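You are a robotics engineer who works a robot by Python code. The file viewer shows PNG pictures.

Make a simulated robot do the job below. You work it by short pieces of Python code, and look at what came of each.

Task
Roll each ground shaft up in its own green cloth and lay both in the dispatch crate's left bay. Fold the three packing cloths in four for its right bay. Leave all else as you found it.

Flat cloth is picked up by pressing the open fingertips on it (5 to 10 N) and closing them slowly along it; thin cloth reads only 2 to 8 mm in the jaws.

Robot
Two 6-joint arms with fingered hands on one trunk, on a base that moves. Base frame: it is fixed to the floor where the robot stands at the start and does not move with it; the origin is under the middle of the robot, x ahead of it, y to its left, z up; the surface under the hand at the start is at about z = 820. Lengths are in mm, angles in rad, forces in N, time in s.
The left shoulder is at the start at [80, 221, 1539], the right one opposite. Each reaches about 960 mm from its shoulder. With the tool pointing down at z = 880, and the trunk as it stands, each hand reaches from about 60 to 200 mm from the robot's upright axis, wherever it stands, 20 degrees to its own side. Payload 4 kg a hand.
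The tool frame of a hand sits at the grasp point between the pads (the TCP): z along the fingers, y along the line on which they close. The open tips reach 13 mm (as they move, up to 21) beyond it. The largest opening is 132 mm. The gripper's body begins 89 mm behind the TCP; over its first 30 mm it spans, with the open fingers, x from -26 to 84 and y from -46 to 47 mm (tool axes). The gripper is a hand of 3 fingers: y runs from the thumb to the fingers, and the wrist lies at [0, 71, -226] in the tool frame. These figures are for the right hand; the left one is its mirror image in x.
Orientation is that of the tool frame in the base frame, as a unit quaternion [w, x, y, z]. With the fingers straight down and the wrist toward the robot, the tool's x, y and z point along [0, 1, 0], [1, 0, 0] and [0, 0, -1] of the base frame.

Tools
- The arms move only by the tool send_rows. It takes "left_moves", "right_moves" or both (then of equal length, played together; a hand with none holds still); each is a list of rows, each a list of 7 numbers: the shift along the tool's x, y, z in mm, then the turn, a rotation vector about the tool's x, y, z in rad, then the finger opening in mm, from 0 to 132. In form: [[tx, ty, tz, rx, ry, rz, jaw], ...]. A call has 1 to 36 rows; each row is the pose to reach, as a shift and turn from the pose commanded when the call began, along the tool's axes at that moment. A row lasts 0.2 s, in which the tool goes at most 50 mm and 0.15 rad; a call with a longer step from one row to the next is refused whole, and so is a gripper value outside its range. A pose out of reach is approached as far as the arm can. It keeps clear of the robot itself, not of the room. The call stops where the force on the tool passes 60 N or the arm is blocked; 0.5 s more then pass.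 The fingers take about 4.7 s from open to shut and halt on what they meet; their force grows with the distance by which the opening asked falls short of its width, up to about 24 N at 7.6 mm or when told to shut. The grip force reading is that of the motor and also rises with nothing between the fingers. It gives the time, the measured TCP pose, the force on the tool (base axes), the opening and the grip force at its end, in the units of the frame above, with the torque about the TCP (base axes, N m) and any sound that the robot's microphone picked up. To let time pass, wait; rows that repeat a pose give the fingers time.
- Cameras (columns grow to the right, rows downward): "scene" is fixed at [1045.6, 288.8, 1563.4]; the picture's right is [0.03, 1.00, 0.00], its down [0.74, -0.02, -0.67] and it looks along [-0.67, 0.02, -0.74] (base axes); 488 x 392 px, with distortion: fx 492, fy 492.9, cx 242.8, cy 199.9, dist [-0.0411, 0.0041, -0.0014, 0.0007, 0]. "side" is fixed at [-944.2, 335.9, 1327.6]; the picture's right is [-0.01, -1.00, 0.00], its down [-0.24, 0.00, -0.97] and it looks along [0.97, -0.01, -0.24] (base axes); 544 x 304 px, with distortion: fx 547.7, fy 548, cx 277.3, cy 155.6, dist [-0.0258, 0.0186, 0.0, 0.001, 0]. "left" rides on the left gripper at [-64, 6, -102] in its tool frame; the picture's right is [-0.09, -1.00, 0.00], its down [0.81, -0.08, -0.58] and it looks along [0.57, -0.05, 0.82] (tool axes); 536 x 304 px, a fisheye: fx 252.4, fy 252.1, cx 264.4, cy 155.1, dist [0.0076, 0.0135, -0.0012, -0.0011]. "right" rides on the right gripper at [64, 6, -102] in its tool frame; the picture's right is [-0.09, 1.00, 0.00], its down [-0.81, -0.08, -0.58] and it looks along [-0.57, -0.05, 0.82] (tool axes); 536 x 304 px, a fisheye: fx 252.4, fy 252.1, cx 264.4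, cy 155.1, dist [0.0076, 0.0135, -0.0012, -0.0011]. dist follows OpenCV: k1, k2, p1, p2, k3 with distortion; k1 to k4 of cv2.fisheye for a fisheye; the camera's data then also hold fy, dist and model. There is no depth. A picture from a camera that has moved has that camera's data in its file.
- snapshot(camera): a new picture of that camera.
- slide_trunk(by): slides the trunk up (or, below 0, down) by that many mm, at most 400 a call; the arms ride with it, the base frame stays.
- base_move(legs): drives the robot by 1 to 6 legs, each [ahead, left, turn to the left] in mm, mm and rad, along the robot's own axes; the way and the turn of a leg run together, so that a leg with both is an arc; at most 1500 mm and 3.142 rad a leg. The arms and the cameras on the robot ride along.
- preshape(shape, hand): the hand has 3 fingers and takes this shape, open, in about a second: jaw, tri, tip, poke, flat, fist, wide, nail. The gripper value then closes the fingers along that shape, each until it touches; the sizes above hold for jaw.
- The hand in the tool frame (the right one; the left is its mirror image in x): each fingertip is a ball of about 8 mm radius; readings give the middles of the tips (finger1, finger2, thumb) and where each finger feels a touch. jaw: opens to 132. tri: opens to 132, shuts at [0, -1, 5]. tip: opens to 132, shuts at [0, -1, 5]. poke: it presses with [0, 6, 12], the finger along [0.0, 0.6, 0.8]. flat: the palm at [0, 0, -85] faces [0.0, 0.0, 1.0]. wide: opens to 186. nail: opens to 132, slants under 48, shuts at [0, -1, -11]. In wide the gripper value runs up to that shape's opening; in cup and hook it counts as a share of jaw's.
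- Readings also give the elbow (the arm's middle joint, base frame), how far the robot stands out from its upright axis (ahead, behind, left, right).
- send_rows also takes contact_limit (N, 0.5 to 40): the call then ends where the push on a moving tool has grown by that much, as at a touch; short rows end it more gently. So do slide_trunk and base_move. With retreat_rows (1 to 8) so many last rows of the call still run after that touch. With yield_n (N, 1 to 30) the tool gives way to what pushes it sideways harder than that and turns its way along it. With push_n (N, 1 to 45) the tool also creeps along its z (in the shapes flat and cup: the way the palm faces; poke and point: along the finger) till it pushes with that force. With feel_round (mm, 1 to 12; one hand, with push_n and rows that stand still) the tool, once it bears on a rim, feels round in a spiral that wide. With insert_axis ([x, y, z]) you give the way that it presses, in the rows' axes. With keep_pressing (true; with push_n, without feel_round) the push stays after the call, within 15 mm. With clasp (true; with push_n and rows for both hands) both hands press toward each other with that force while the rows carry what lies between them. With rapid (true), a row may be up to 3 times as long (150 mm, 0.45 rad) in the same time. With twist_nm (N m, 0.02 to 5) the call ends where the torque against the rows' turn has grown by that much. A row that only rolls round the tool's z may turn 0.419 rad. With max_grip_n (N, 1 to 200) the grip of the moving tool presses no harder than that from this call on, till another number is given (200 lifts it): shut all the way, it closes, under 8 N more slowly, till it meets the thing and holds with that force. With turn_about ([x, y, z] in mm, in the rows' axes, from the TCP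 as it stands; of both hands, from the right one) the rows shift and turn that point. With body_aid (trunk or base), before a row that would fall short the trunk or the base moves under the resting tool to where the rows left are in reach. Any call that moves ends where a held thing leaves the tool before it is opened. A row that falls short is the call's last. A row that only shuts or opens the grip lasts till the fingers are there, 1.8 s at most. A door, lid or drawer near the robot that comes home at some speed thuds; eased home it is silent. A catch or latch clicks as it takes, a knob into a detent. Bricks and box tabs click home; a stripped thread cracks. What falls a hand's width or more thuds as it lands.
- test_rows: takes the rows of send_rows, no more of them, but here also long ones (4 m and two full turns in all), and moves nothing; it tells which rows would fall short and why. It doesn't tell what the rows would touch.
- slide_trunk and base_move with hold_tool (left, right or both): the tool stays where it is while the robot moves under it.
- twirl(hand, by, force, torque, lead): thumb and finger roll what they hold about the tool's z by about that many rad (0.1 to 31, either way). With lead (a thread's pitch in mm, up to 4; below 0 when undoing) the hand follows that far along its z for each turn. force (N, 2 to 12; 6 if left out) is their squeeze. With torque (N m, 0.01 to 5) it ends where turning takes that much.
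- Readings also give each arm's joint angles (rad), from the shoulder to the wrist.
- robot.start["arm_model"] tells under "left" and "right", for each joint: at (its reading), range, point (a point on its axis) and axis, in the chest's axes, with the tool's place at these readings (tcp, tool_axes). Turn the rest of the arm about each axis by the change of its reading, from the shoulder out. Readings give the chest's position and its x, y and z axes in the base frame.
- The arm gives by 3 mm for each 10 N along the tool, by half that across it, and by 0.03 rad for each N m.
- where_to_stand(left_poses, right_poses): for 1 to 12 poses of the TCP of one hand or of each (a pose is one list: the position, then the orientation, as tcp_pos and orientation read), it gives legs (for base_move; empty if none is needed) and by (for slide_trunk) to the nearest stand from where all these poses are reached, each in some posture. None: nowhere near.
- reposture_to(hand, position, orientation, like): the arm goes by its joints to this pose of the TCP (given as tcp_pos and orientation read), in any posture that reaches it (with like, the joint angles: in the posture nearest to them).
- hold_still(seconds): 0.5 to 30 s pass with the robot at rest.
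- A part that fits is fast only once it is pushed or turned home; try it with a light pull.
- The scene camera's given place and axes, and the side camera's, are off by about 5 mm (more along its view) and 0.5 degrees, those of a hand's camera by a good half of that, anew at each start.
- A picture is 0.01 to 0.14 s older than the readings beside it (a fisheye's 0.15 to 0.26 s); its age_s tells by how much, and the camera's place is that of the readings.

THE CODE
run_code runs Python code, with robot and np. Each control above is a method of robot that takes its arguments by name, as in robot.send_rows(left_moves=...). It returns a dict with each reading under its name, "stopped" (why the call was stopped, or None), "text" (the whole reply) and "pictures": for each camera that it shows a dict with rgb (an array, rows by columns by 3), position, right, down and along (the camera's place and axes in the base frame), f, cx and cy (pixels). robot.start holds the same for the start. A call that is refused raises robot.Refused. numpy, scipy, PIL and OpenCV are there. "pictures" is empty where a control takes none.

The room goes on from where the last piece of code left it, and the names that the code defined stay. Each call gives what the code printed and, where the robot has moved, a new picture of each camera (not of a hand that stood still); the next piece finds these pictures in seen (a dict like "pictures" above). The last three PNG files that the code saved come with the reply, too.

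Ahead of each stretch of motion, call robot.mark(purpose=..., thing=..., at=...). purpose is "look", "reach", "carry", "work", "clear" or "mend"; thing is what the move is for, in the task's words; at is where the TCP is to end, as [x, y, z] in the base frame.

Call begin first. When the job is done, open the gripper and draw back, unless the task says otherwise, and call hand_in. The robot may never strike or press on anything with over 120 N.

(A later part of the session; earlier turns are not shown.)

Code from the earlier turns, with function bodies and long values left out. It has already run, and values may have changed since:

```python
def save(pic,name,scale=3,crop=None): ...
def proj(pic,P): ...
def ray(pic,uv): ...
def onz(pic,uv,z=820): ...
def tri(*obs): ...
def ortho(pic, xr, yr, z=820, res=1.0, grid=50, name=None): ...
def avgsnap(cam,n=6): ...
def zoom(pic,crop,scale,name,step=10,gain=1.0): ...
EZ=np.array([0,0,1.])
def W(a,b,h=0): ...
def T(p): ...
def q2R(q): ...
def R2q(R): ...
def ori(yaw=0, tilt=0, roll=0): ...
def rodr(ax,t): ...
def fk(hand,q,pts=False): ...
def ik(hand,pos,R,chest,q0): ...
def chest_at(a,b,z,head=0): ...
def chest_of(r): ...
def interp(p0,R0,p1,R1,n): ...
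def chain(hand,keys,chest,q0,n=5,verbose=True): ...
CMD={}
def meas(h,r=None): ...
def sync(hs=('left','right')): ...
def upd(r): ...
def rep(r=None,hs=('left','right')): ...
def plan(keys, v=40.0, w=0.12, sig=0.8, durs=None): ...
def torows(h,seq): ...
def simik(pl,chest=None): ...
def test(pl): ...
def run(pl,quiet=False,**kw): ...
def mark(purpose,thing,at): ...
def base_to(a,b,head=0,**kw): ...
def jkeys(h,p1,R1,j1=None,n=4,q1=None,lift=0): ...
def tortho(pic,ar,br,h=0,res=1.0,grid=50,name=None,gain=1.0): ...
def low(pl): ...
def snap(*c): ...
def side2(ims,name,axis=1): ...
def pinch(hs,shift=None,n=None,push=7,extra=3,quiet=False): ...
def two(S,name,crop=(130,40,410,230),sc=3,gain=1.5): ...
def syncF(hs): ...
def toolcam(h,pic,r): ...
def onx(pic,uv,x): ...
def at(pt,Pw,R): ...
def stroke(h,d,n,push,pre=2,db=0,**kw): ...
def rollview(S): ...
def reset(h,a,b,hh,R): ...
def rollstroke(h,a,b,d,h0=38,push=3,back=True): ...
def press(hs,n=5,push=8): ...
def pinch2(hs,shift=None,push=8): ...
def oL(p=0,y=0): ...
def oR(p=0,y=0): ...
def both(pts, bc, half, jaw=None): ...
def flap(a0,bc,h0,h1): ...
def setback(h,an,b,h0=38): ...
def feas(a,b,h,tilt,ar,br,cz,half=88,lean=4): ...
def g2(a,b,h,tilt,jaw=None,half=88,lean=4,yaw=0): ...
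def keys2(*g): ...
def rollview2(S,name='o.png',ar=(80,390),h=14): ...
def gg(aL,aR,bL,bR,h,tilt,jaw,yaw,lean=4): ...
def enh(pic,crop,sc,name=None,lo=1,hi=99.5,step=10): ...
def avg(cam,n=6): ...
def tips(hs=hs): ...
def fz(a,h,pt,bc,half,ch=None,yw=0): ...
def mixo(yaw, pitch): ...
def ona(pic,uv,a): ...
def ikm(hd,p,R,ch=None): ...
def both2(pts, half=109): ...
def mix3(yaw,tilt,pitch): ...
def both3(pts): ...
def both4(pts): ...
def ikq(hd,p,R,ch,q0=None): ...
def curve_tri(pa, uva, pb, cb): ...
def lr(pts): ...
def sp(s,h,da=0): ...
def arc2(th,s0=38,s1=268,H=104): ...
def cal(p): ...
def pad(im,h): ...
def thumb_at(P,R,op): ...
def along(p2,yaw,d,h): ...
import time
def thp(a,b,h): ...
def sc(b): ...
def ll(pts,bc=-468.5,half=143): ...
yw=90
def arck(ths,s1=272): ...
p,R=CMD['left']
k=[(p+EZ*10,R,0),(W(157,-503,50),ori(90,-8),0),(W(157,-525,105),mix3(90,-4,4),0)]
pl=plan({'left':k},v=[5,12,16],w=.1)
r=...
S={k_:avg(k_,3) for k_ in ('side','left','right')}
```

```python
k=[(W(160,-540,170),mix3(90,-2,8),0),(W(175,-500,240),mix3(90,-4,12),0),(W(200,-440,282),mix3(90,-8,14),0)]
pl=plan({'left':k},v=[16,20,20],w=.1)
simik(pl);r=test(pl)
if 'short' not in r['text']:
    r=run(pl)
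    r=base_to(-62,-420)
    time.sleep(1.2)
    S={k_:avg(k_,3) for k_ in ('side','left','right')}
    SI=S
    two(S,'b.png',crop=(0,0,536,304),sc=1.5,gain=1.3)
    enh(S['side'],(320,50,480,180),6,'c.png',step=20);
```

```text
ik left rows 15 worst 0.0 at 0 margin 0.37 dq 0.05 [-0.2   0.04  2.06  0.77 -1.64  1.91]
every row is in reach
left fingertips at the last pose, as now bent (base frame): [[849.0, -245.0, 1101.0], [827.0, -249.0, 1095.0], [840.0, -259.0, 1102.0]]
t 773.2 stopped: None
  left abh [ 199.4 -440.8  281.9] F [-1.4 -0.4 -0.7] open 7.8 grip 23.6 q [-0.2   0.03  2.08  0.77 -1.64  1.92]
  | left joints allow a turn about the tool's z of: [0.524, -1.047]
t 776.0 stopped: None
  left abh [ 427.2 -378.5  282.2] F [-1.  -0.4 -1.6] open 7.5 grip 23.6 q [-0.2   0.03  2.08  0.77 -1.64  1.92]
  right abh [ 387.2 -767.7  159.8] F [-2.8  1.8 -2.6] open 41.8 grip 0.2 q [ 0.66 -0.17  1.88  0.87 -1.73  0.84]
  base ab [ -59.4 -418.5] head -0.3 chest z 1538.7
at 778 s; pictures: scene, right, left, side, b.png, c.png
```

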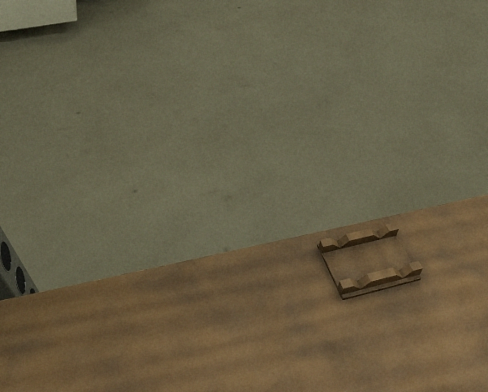

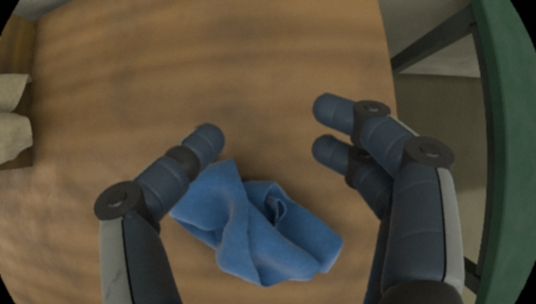

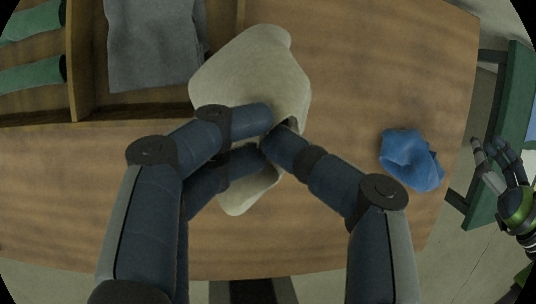

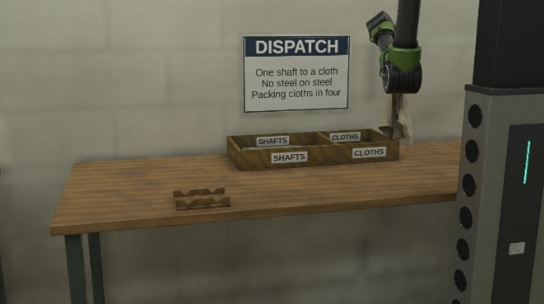

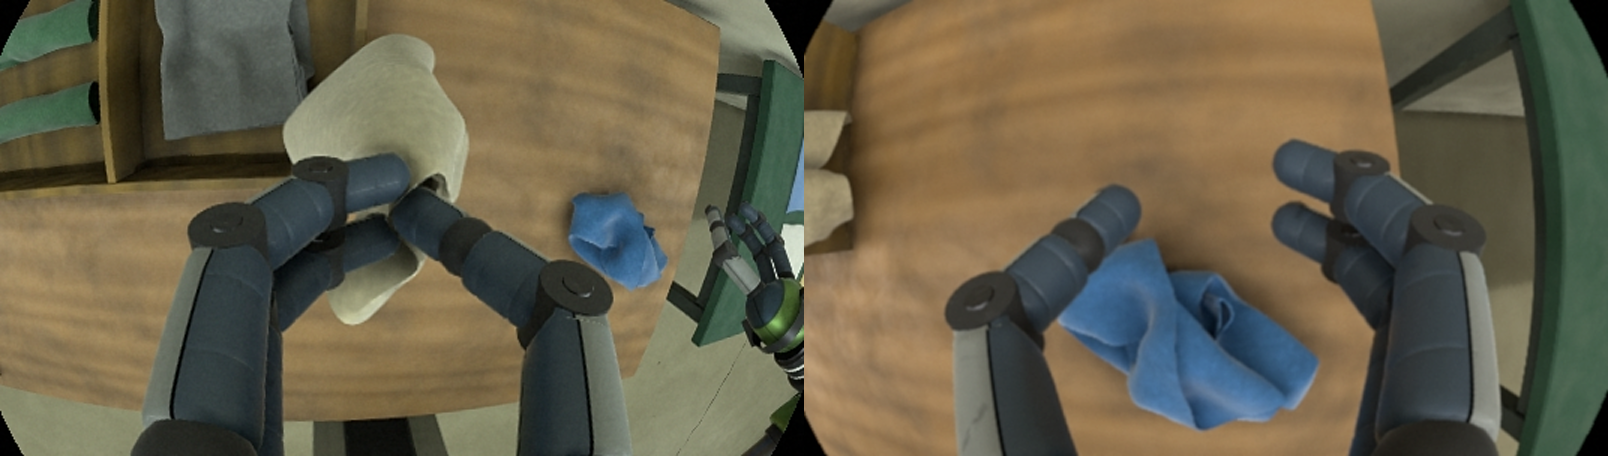

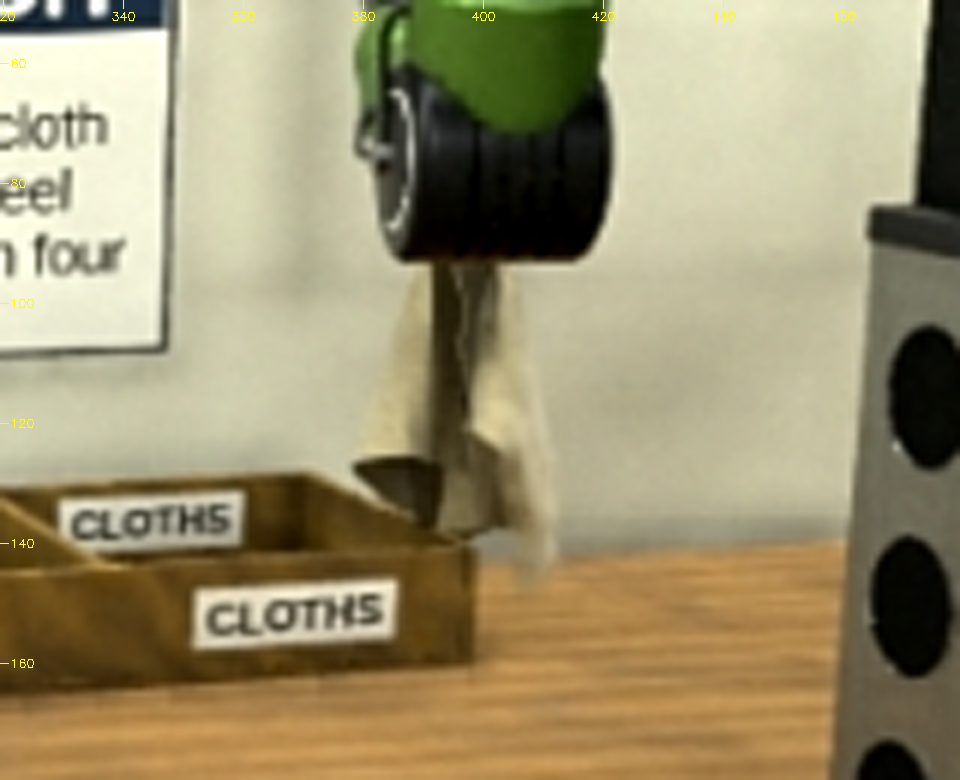

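```python
time.sleep(1)
S={k_:avg(k_,6) for k_ in ('side','left','right')}
enh(S['side'],(365,80,430,160),12,'c.png',step=10)
enh(S['left'],(160,0,350,240),4.5,'a.png',step=20)
enh(S['right'],(0,40,80,190),6,'b.png',step=20);
for uv in [(410,145),(379,127),(397,138)]: print(ona(cal(S['side']),uv,380),ona(cal(S['side']),uv,430),ona(cal(S['side']),uv,480))
```

```text
[ 380.  -420.1   57.2] [ 430.  -447.3   44.6] [ 480.  -474.4   31.9]
[ 380.  -293.   130.6] [ 430.  -316.5  120. ] [ 480.  -340.1  109.4]
[ 380.  -366.1   86.4] [ 430.  -391.8   74.6] [ 480.  -417.4   62.7]
at 778 s; pictures: c.png, a.png, b.png
```

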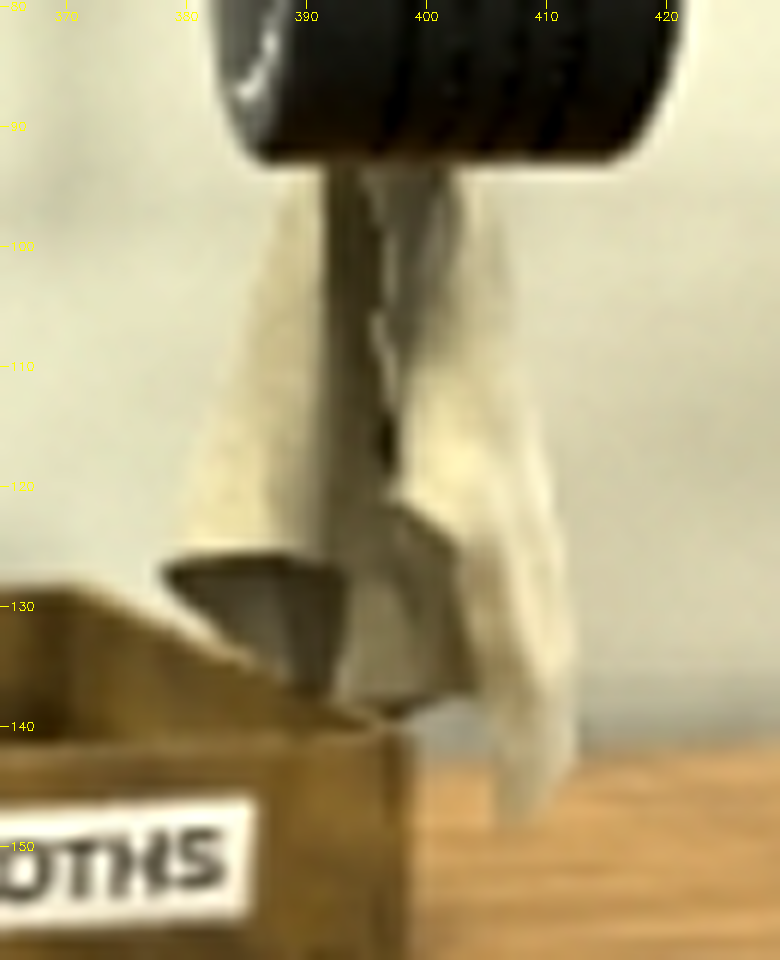

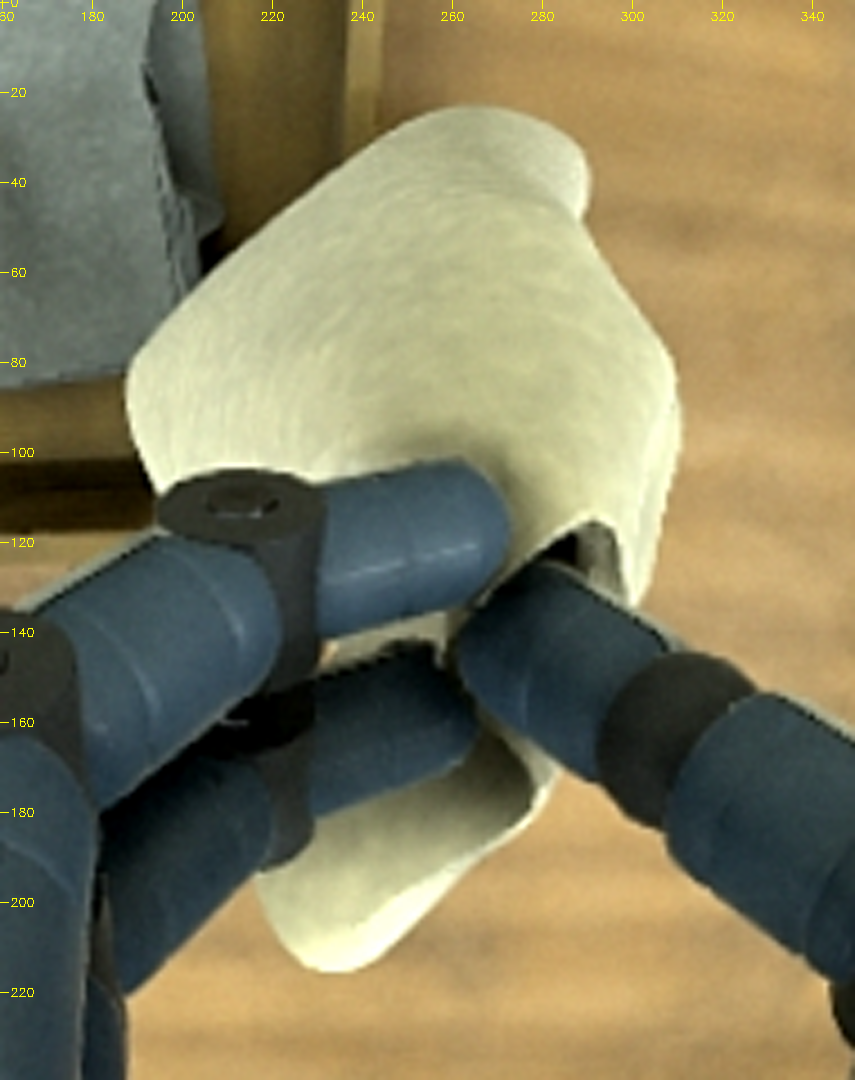

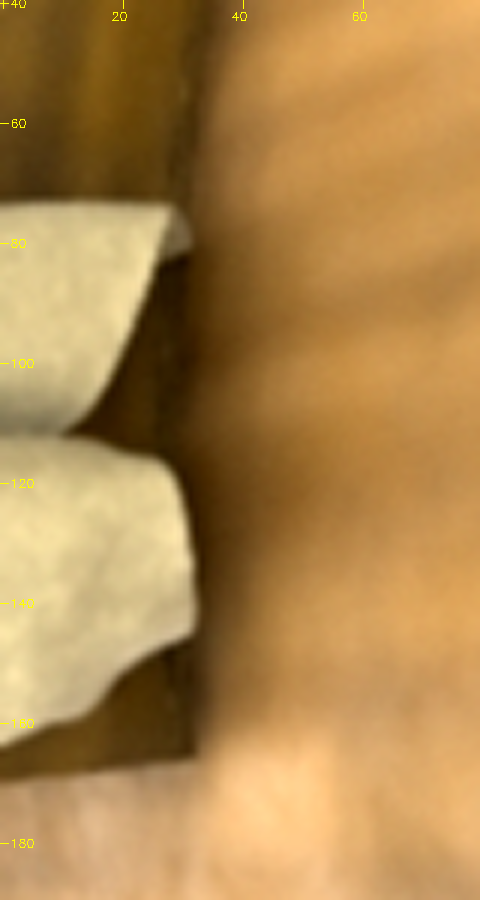

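```python
mark('mend','cream packing cloth: back to the free table to refold',W(290,-430,290))
r=base_to(-300,-460)
ch=chest_of(r)
for P,R in [(W(130,-480,170),oR(70)),(W(160,-480,150),oR(70)),(W(230,-460,120),oR(70)),(W(130,-520,170),oR(60)),(W(200,-600,170),mix3(-60,0,70)),(W(200,-560,420),oR(60)),(W(250,-560,440),oR(60))]:
    print(T(P).round(0),ikq('right',P,R,ch,np.array(r['right_joint angles'])))
for P,R in [(W(290,-430,300),oL(14)),(W(300,-430,330),oL(20))]:
    print(T(P).round(0),ikq('left',P,R,ch,np.array(r['left_joint angles'])))
time.sleep(1.5)
S={k_:avg(k_,4) for k_ in ('side','left','right')}
two(S,'b.png',crop=(0,0,536,304),sc=1.5,gain=1.3)
enh(S['side'],(400,70,500,180),8,'c.png',step=10);print([l for l in r['text'].split('\n') if 'trunk' in l])
```

```text
t 780.0 stopped: None
  left abh [ 191.4 -415.1  280.1] F [-1.4  0.  -1.3] open 7.5 grip 23.8 q [-0.2   0.03  2.08  0.77 -1.64  1.92]
  right abh [ 154.2 -804.7  158. ] F [-2.7  2.2 -2.8] open 41.8 grip 0.0 q [ 0.66 -0.17  1.88  0.87 -1.73  0.84]
  base ab [-301.1 -461.5] head 0.1 chest z 1538.7
[ 130. -480.  170.] 0.65
[ 160. -480.  150.] 0.77
[ 230. -460.  120.] 0.93
[ 130. -520.  170.] 0.64
[ 200. -600.  170.] 0.71
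[ 200. -560.  420.] 0.06
[ 250. -560.  440.] 0.14
[ 290. -430.  300.] 0.35
[ 300. -430.  330.] 0.36
['trunk travel left (down, up): [-791.0, 49.0]']
at 783 s; pictures: scene, right, left, side, b.png, c.png
```

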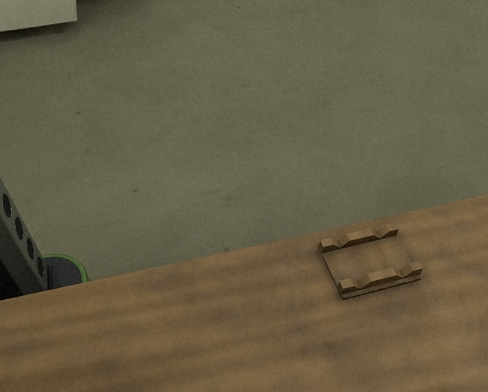

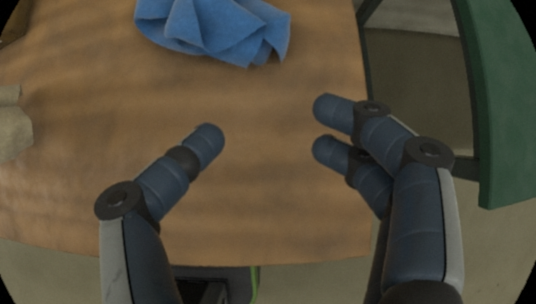

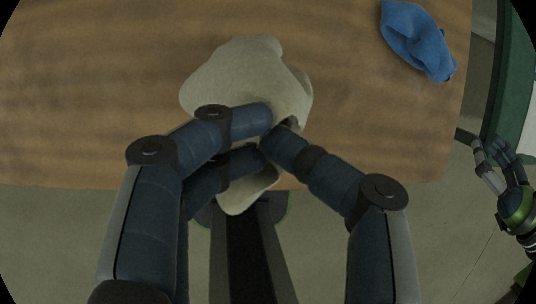

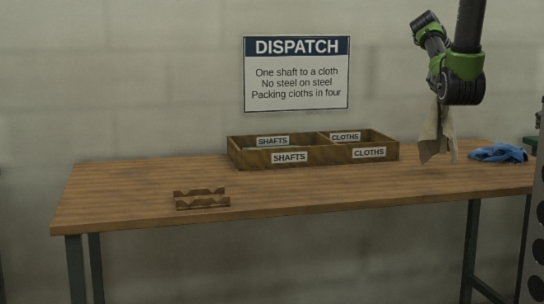

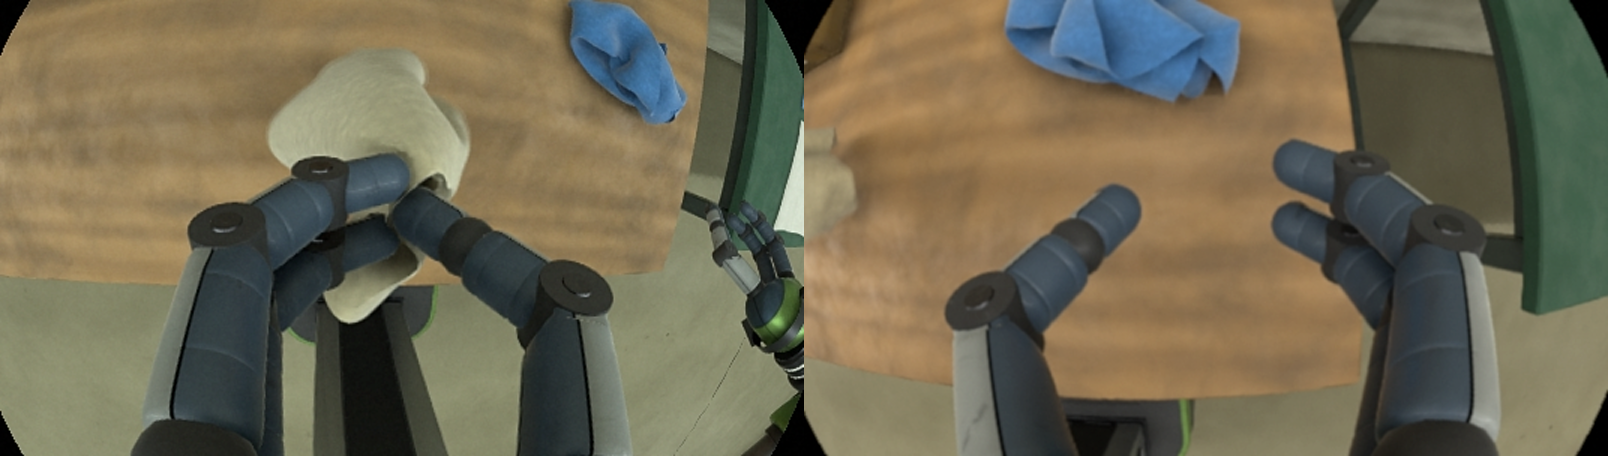

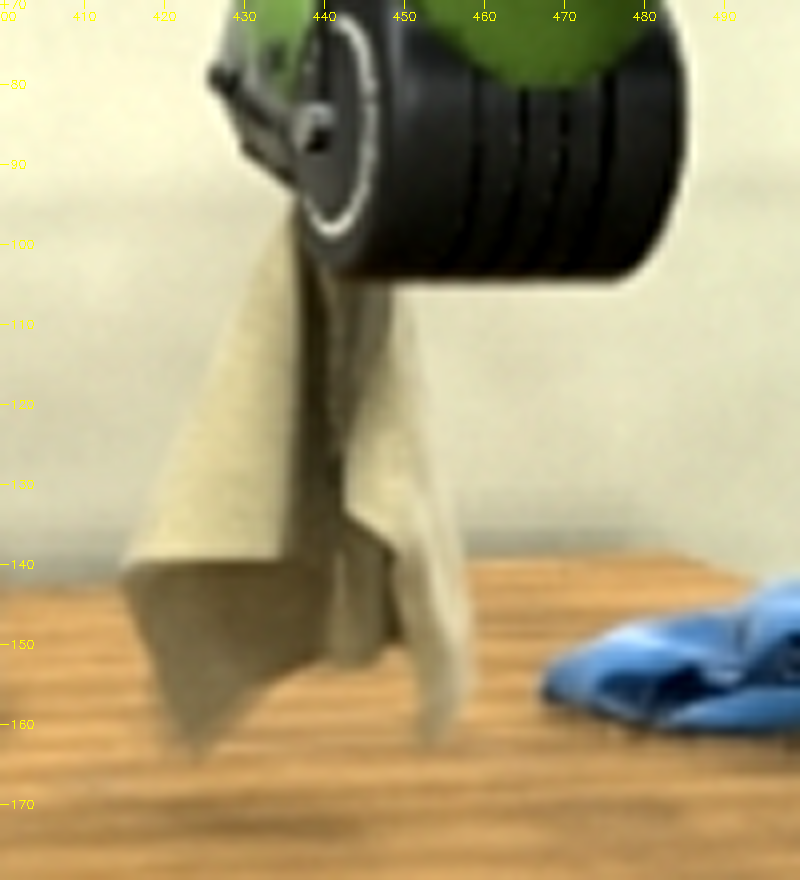

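```python
time.sleep(2)
S={k_:avg(k_,6) for k_ in ('side','left','right')}
enh(S['side'],(405,95,470,175),11,'c.png',step=10)
enh(S['right'],(0,60,80,190),7,'b.png',step=10);
enh(S['left'],(160,10,340,230),4.5,'a.png',step=20);
```

```text
at 786 s; pictures: c.png, b.png, a.png
```

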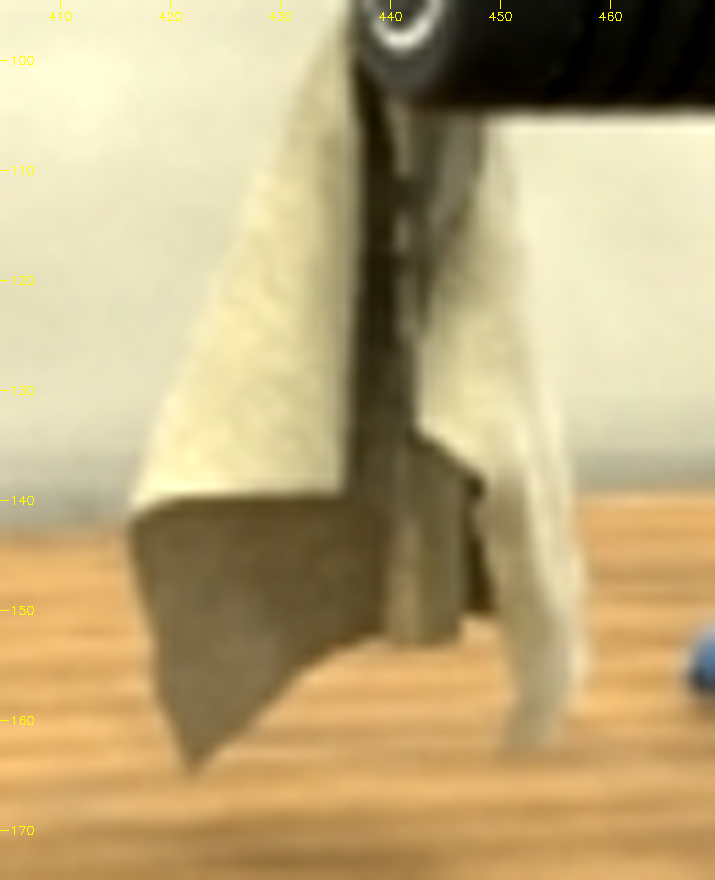

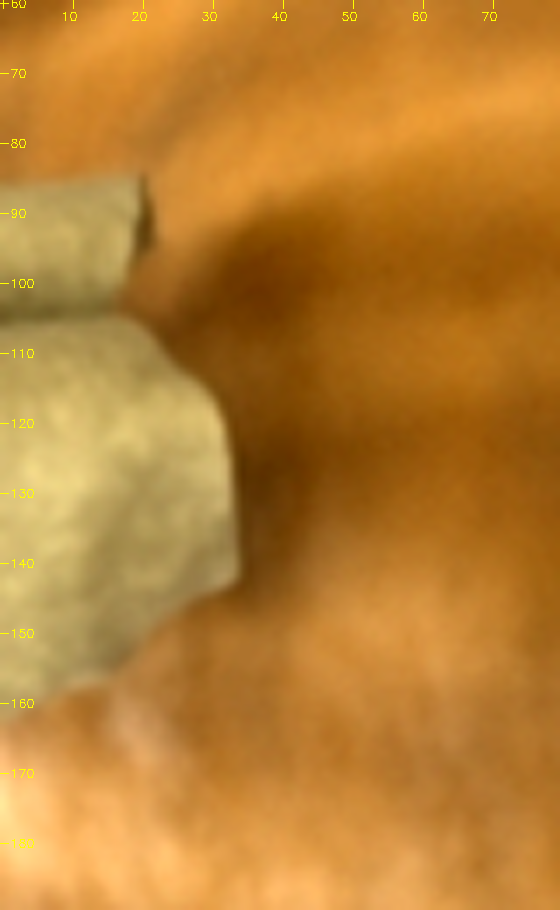

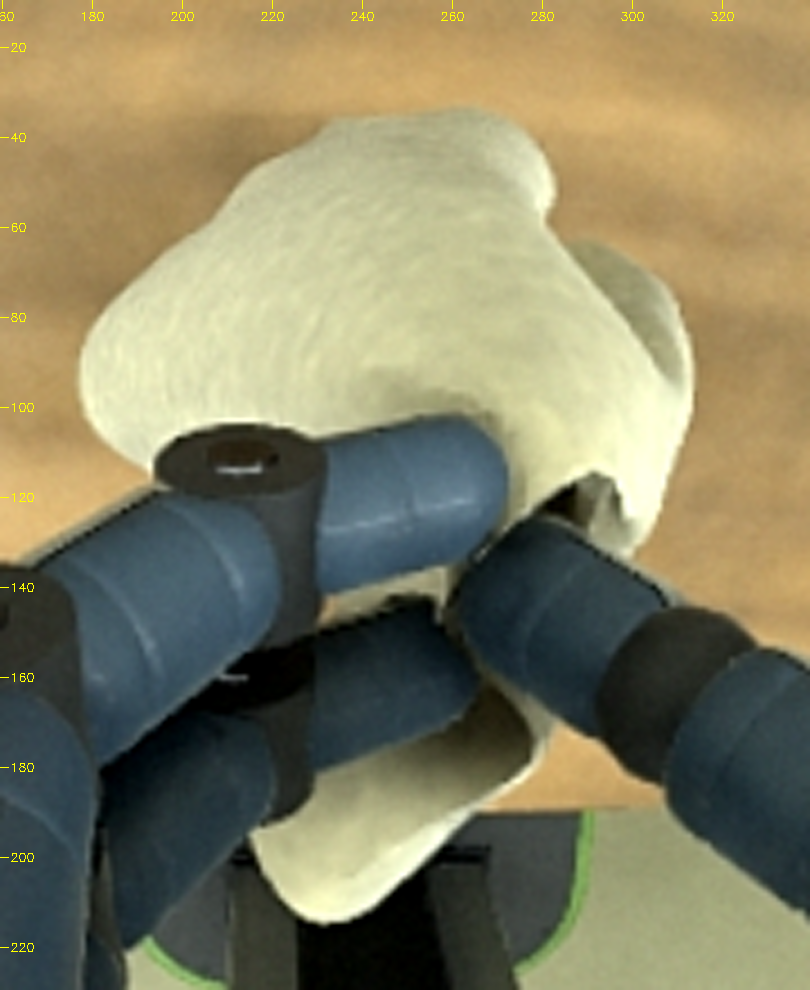

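```python
c4,e=tri((S['right'],(33.5,142)),(cal(S['side']),(451,163)));print('C4',T(c4),e)
print([ona(cal(S['side']),(422,165),a) for a in (170,200,230)])
mark('mend','cream packing cloth: lay its two low corners over the table edge',W(195,-465,42))
r=base_to(-460,-480)
k=[(W(-30,-460,262),mix3(105,-4,22),0),(W(-32,-462,208),mix3(115,0,20),0),(W(40,-464,186),mix3(115,0,20),0),(W(110,-465,150),mix3(115,0,22),0),(W(160,-465,100),mix3(112,0,26),0)]
pl=plan({'left':k},v=[16,14,16,16,16],w=.1)
simik(pl);r=test(pl)
if 'short' not in r['text']:
    time.sleep(1)
    r=run(pl)
    S={k_:avg(k_,4) for k_ in ('side','left','right')}
    two(S,'b.png',crop=(0,0,536,304),sc=1.5,gain=1.3)
    enh(S['side'],(420,110,544,230),8,'c.png',step=10)
```

```text
C4 [ 179.90018284 -468.56303756   36.4       ] [0.6, 0.6]
[array([ 170. , -354.2,   40.1]), array([ 200. , -371.4,   31.2]), array([ 230. , -388.6,   22.2])]
t 787.6 stopped: None
  left abh [  35.3 -432.9  280. ] F [-0.5  0.  -1.1] open 7.5 grip 24.1 q [-0.2   0.04  2.08  0.77 -1.64  1.92]
  right abh [  -1.8 -822.3  157.9] F [-2.6  1.5 -2.8] open 41.8 grip 0.1 q [ 0.65 -0.17  1.88  0.87 -1.73  0.84]
  base ab [-460.2 -477.2] head -0.2 chest z 1538.7
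 ik left rows 25 worst 0.0 at 5 margin 0.32 dq 0.1 [-0.33  0.17  1.33  0.64 -0.71  1.8 ]
every row is in reach
left fingertips at the last pose, as now bent (base frame): [[810.0, -275.0, 923.0], [792.0, -288.0, 913.0], [807.0, -292.0, 922.0]]
t 794.5 stopped: None
  left abh [ 156.  -465.4  102.2] F [-1.3 -1.1  0. ] open 7.5 grip 23.7 q [-0.33  0.15  1.35  0.62 -0.72  1.82]
  | left joints allow a turn about the tool's z of: [5.411, -0.524]
at 795 s; pictures: scene, right, left, side, b.png, c.png
```

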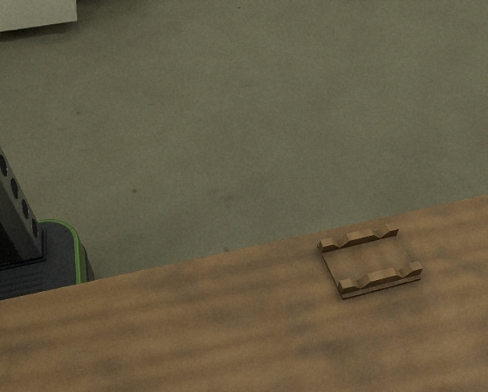

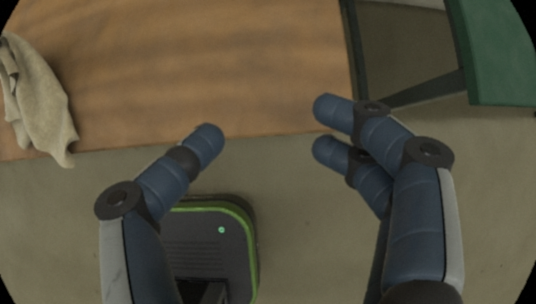

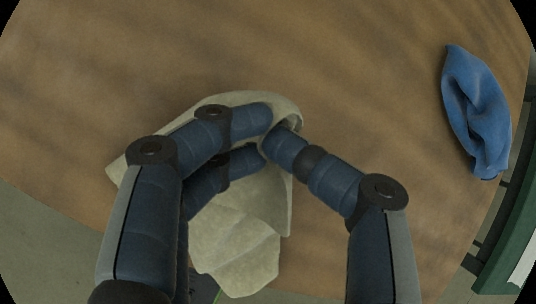

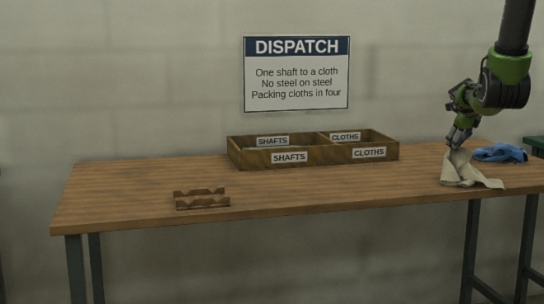

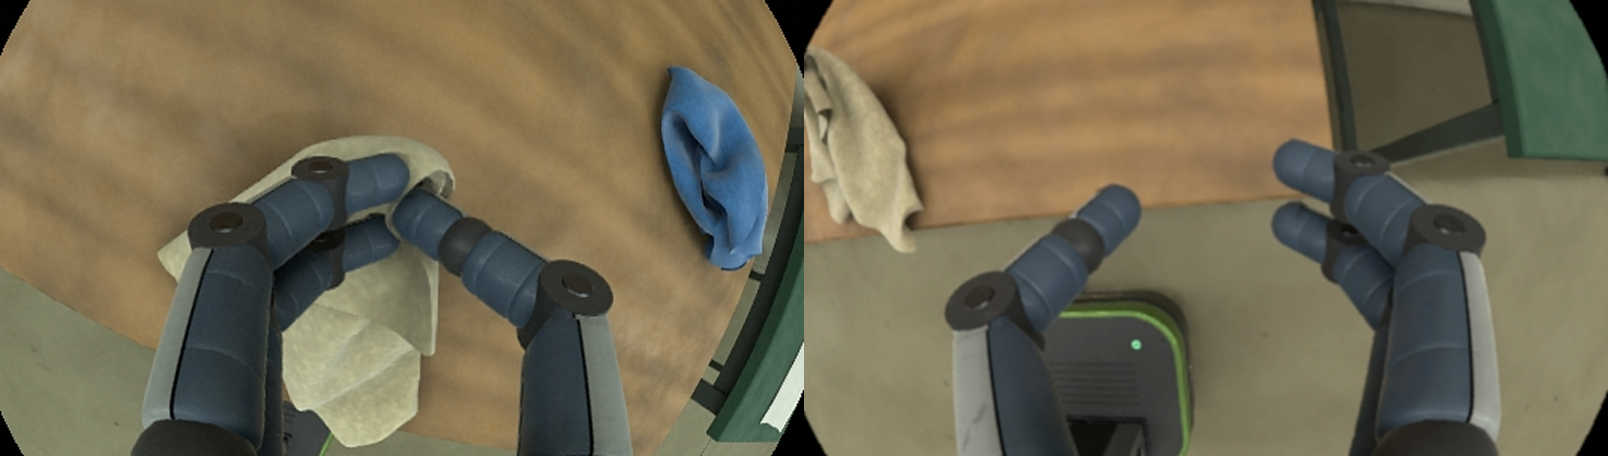

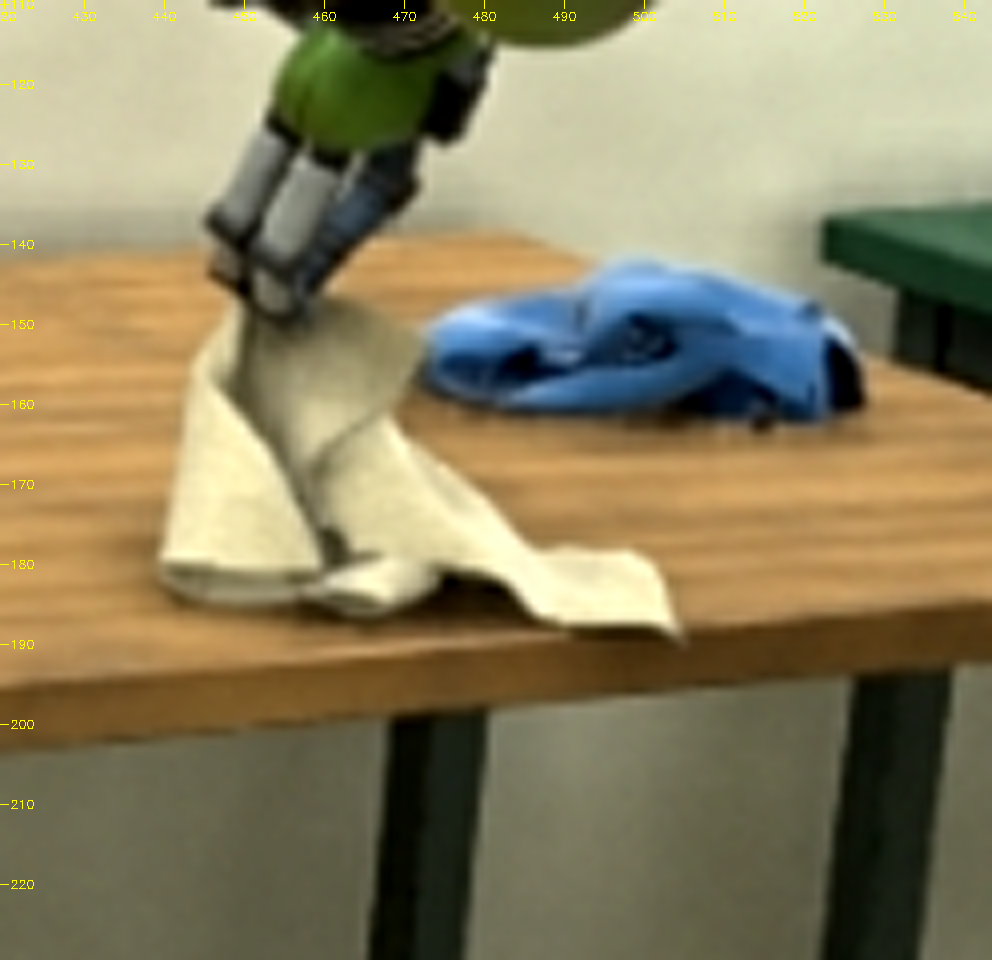

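```python
S={k_:avg(k_,8) for k_ in ('side','left','right')}
enh(S['side'],(432,138,516,198),13,'c.png',step=10)
enh(S['right'],(0,20,110,185),6.5,'b.png',step=10);
enh(S['left'],(90,70,340,304),4.2,'a.png',step=20);
```

```text
at 795 s; pictures: c.png, b.png, a.png
```

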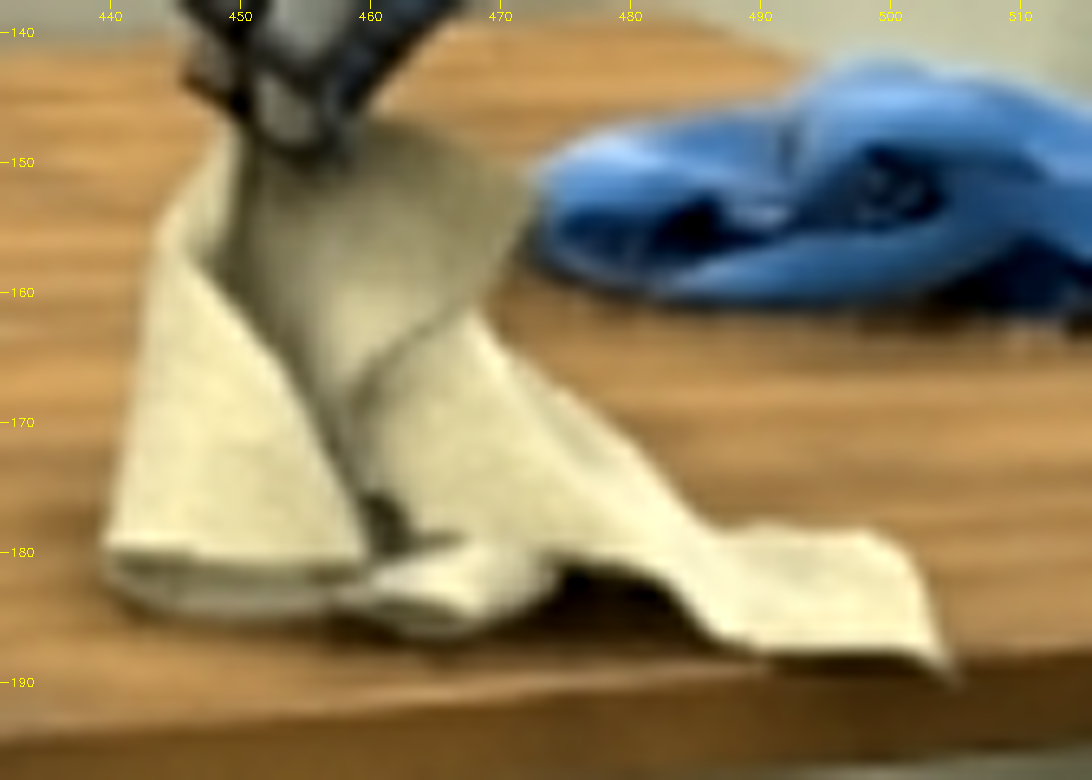

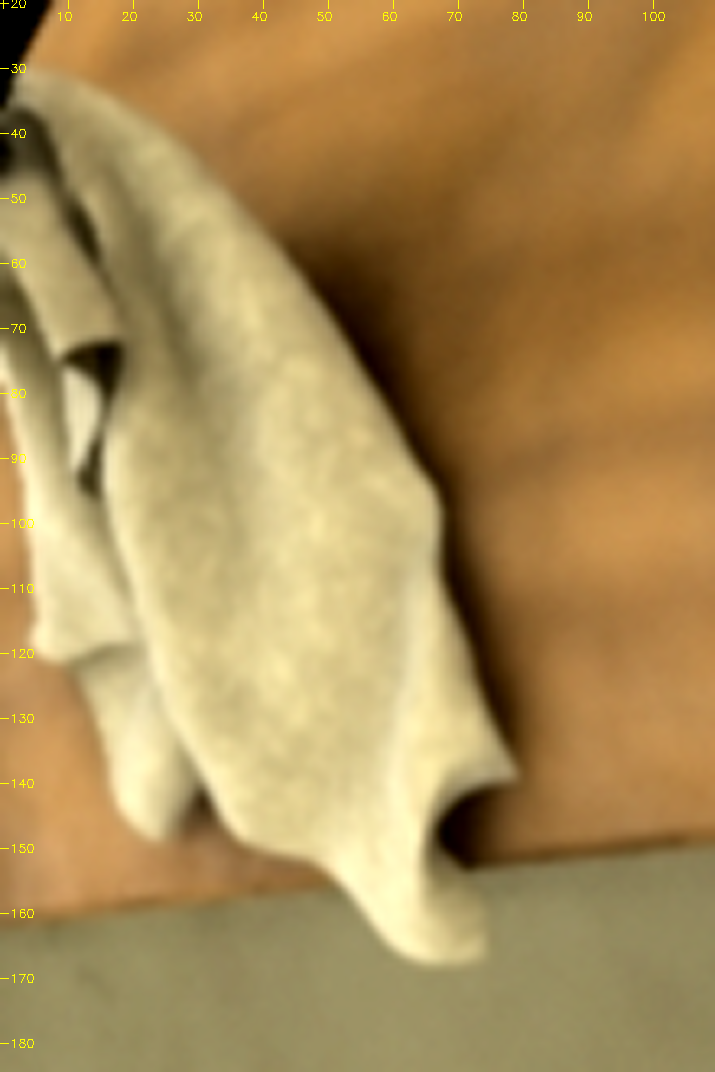

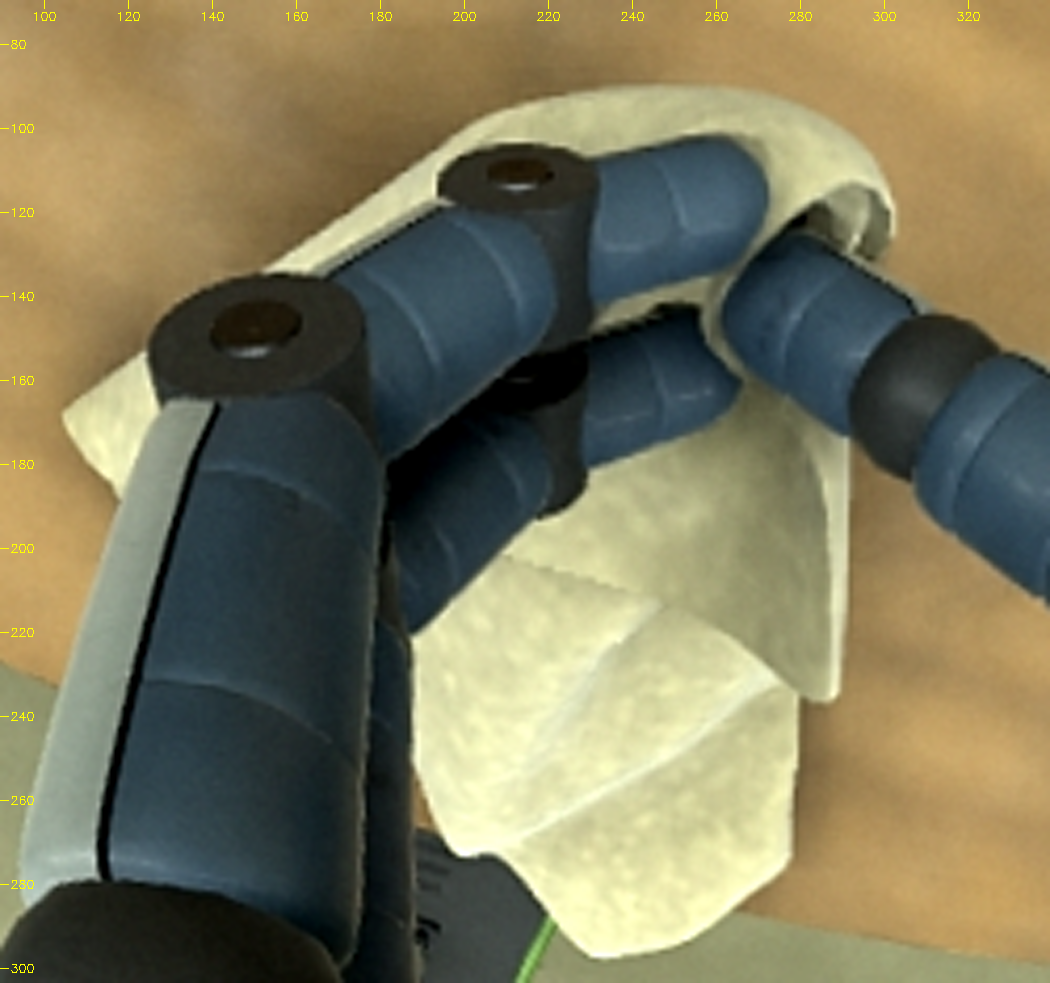

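```python
k1,e=tri((S['right'],(74,165)),(cal(S['side']),(505,190)));print('K1',T(k1),e)
k1b,e=tri((S['left'],(231,297)),(cal(S['side']),(503,187)));print('K1',T(k1b),e)
x,e=tri((S['left'],(277,274)),(S['right'],(79,139)));print('x',T(x),e)
x,e=tri((S['left'],(288,236)),(cal(S['side']),(473,151)));print('y',T(x),e)
x,e=tri((S['right'],(5,120)),(cal(S['side']),(460,182)));print('K2',T(x),e)
b1=T(k1)[1]
k=[(W(-40,-720,120),mix3(-50,10,40),36),(W(-62,b1-10,45),ori(0,58),32),(W(-62,b1,2),ori(0,60),32)]
pl=plan({'right':k},v=[34,30,16],w=.13)
simik(pl);r=test(pl)
if 'short' not in r['text']:
    mark('reach','cream packing cloth: free corner',k[-1][0])
    r=run(pl)
    S={k_:avg(k_,5) for k_ in ('side','left','right')}
    two(S,'b.png',crop=(0,0,536,304),sc=1.5,gain=1.3)
    enh(S['right'],(170,0,370,180),5.5,'a.png',step=20)
    enh(S['side'],(432,138,544,218),9,'c.png',step=10)
```

```text
K1 [ -16.14773387 -536.78667242   -2.6       ] [1.0, 1.0]
K1 [ -17.49447153 -526.9055643     6.8       ] [1.5, 1.5]
x [  23.46086213 -560.82017244    4.7       ] [3.8, 3.8]
y [ 111.39166351 -502.40772369   93.1       ] [1.2, 1.2]
K2 [  57.14383733 -413.82429773   26.8       ] [18.3, 18.3]
 ik right rows 18 worst 0.0 at 17 margin 0.3 dq 0.15 [-0.81 -0.28  1.44 -0.31 -0.93  0.96]
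right hand would fall short: row 6, 7, 8, 9, 10, 11, 12, 13, 14, 15, 16, 17, 18 (row 6: the arm would meet the robot's body; short by 10.0 mm and 0.07 rad; another posture of the arm reaches the last pose; with body_aid the robot looks for a place from which the rows are in reach)
right fingertips at the last pose, as now bent (base frame): [[621.0, -392.0, 847.0], [626.0, -416.0, 846.0], [595.0, -411.0, 795.0]]
at 795 s; pictures: scene, side
```

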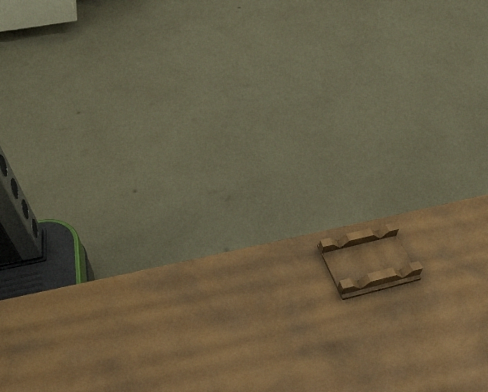

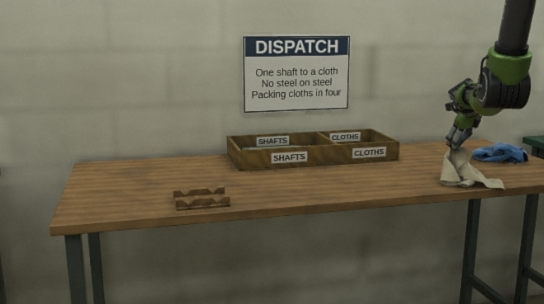

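```python
k=[(W(176,-455,55),mix3(104,0,24),0),(W(184,-450,34),mix3(100,0,24),0),(W(186,-448,36),mix3(100,0,24),20),(W(186,-440,80),mix3(96,0,26),30),(W(120,-330,170),mix3(90,0,40),40),(W(50,-270,170),mix3(90,0,55),44)]
pl=plan({'left':k},v=[16,10,6,16,34,34],w=.12)
simik(pl);r=test(pl)
if 'short' not in r['text']:
    mark('clear','cream packing cloth: set down and let go',k[-1][0])
    r=run(pl)
    S={k_:avg(k_,5) for k_ in ('side','left','right')}
    two(S,'b.png',crop=(0,0,536,304),sc=1.5,gain=1.3)
    enh(S['side'],(420,138,532,208),9,'c.png',step=10)
    k=[(W(-40,-720,120),mix3(-50,10,40),36),(W(-62,b1-10,45),ori(0,58),32),(W(-62,b1,2),ori(0,60),32)]
    pl=plan({'right':k},v=[34,30,16],w=.13);r=test(pl)
```

```text
ik left rows 22 worst 0.0 at 5 margin 0.71 dq 0.19 [ 0.24 -0.33  1.86  1.08 -1.08  0.63]
every row is in reach
left fingertips at the last pose, as now bent (base frame): [[659.0, -115.0, 1000.0], [645.0, -117.0, 980.0], [653.0, -129.0, 991.0]]
t 799.8 stopped: None
  left abh [  45.9 -270.6  172. ] F [-0.7 -1.4  0.8] open 41.5 grip 0.0 q [ 0.24 -0.35  1.88  1.08 -1.08  0.64]
  | left joints allow a turn about the tool's z of: [4.538, -1.222]
right hand would fall short: row 6, 7, 8, 9, 10, 11, 12, 13, 14, 15, 16, 17, 18 (row 6: the arm would meet the robot's body; short by 9.0 mm and 0.052 rad; another posture of the arm reaches the last pose; with body_aid the robot looks for a place from which the rows are in reach)
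right fingertips at the last pose, as now bent (base frame): [[621.0, -392.0, 847.0], [626.0, -416.0, 846.0], [595.0, -411.0, 795.0]]
at 800 s; pictures: scene, left, side, b.png, c.png
```

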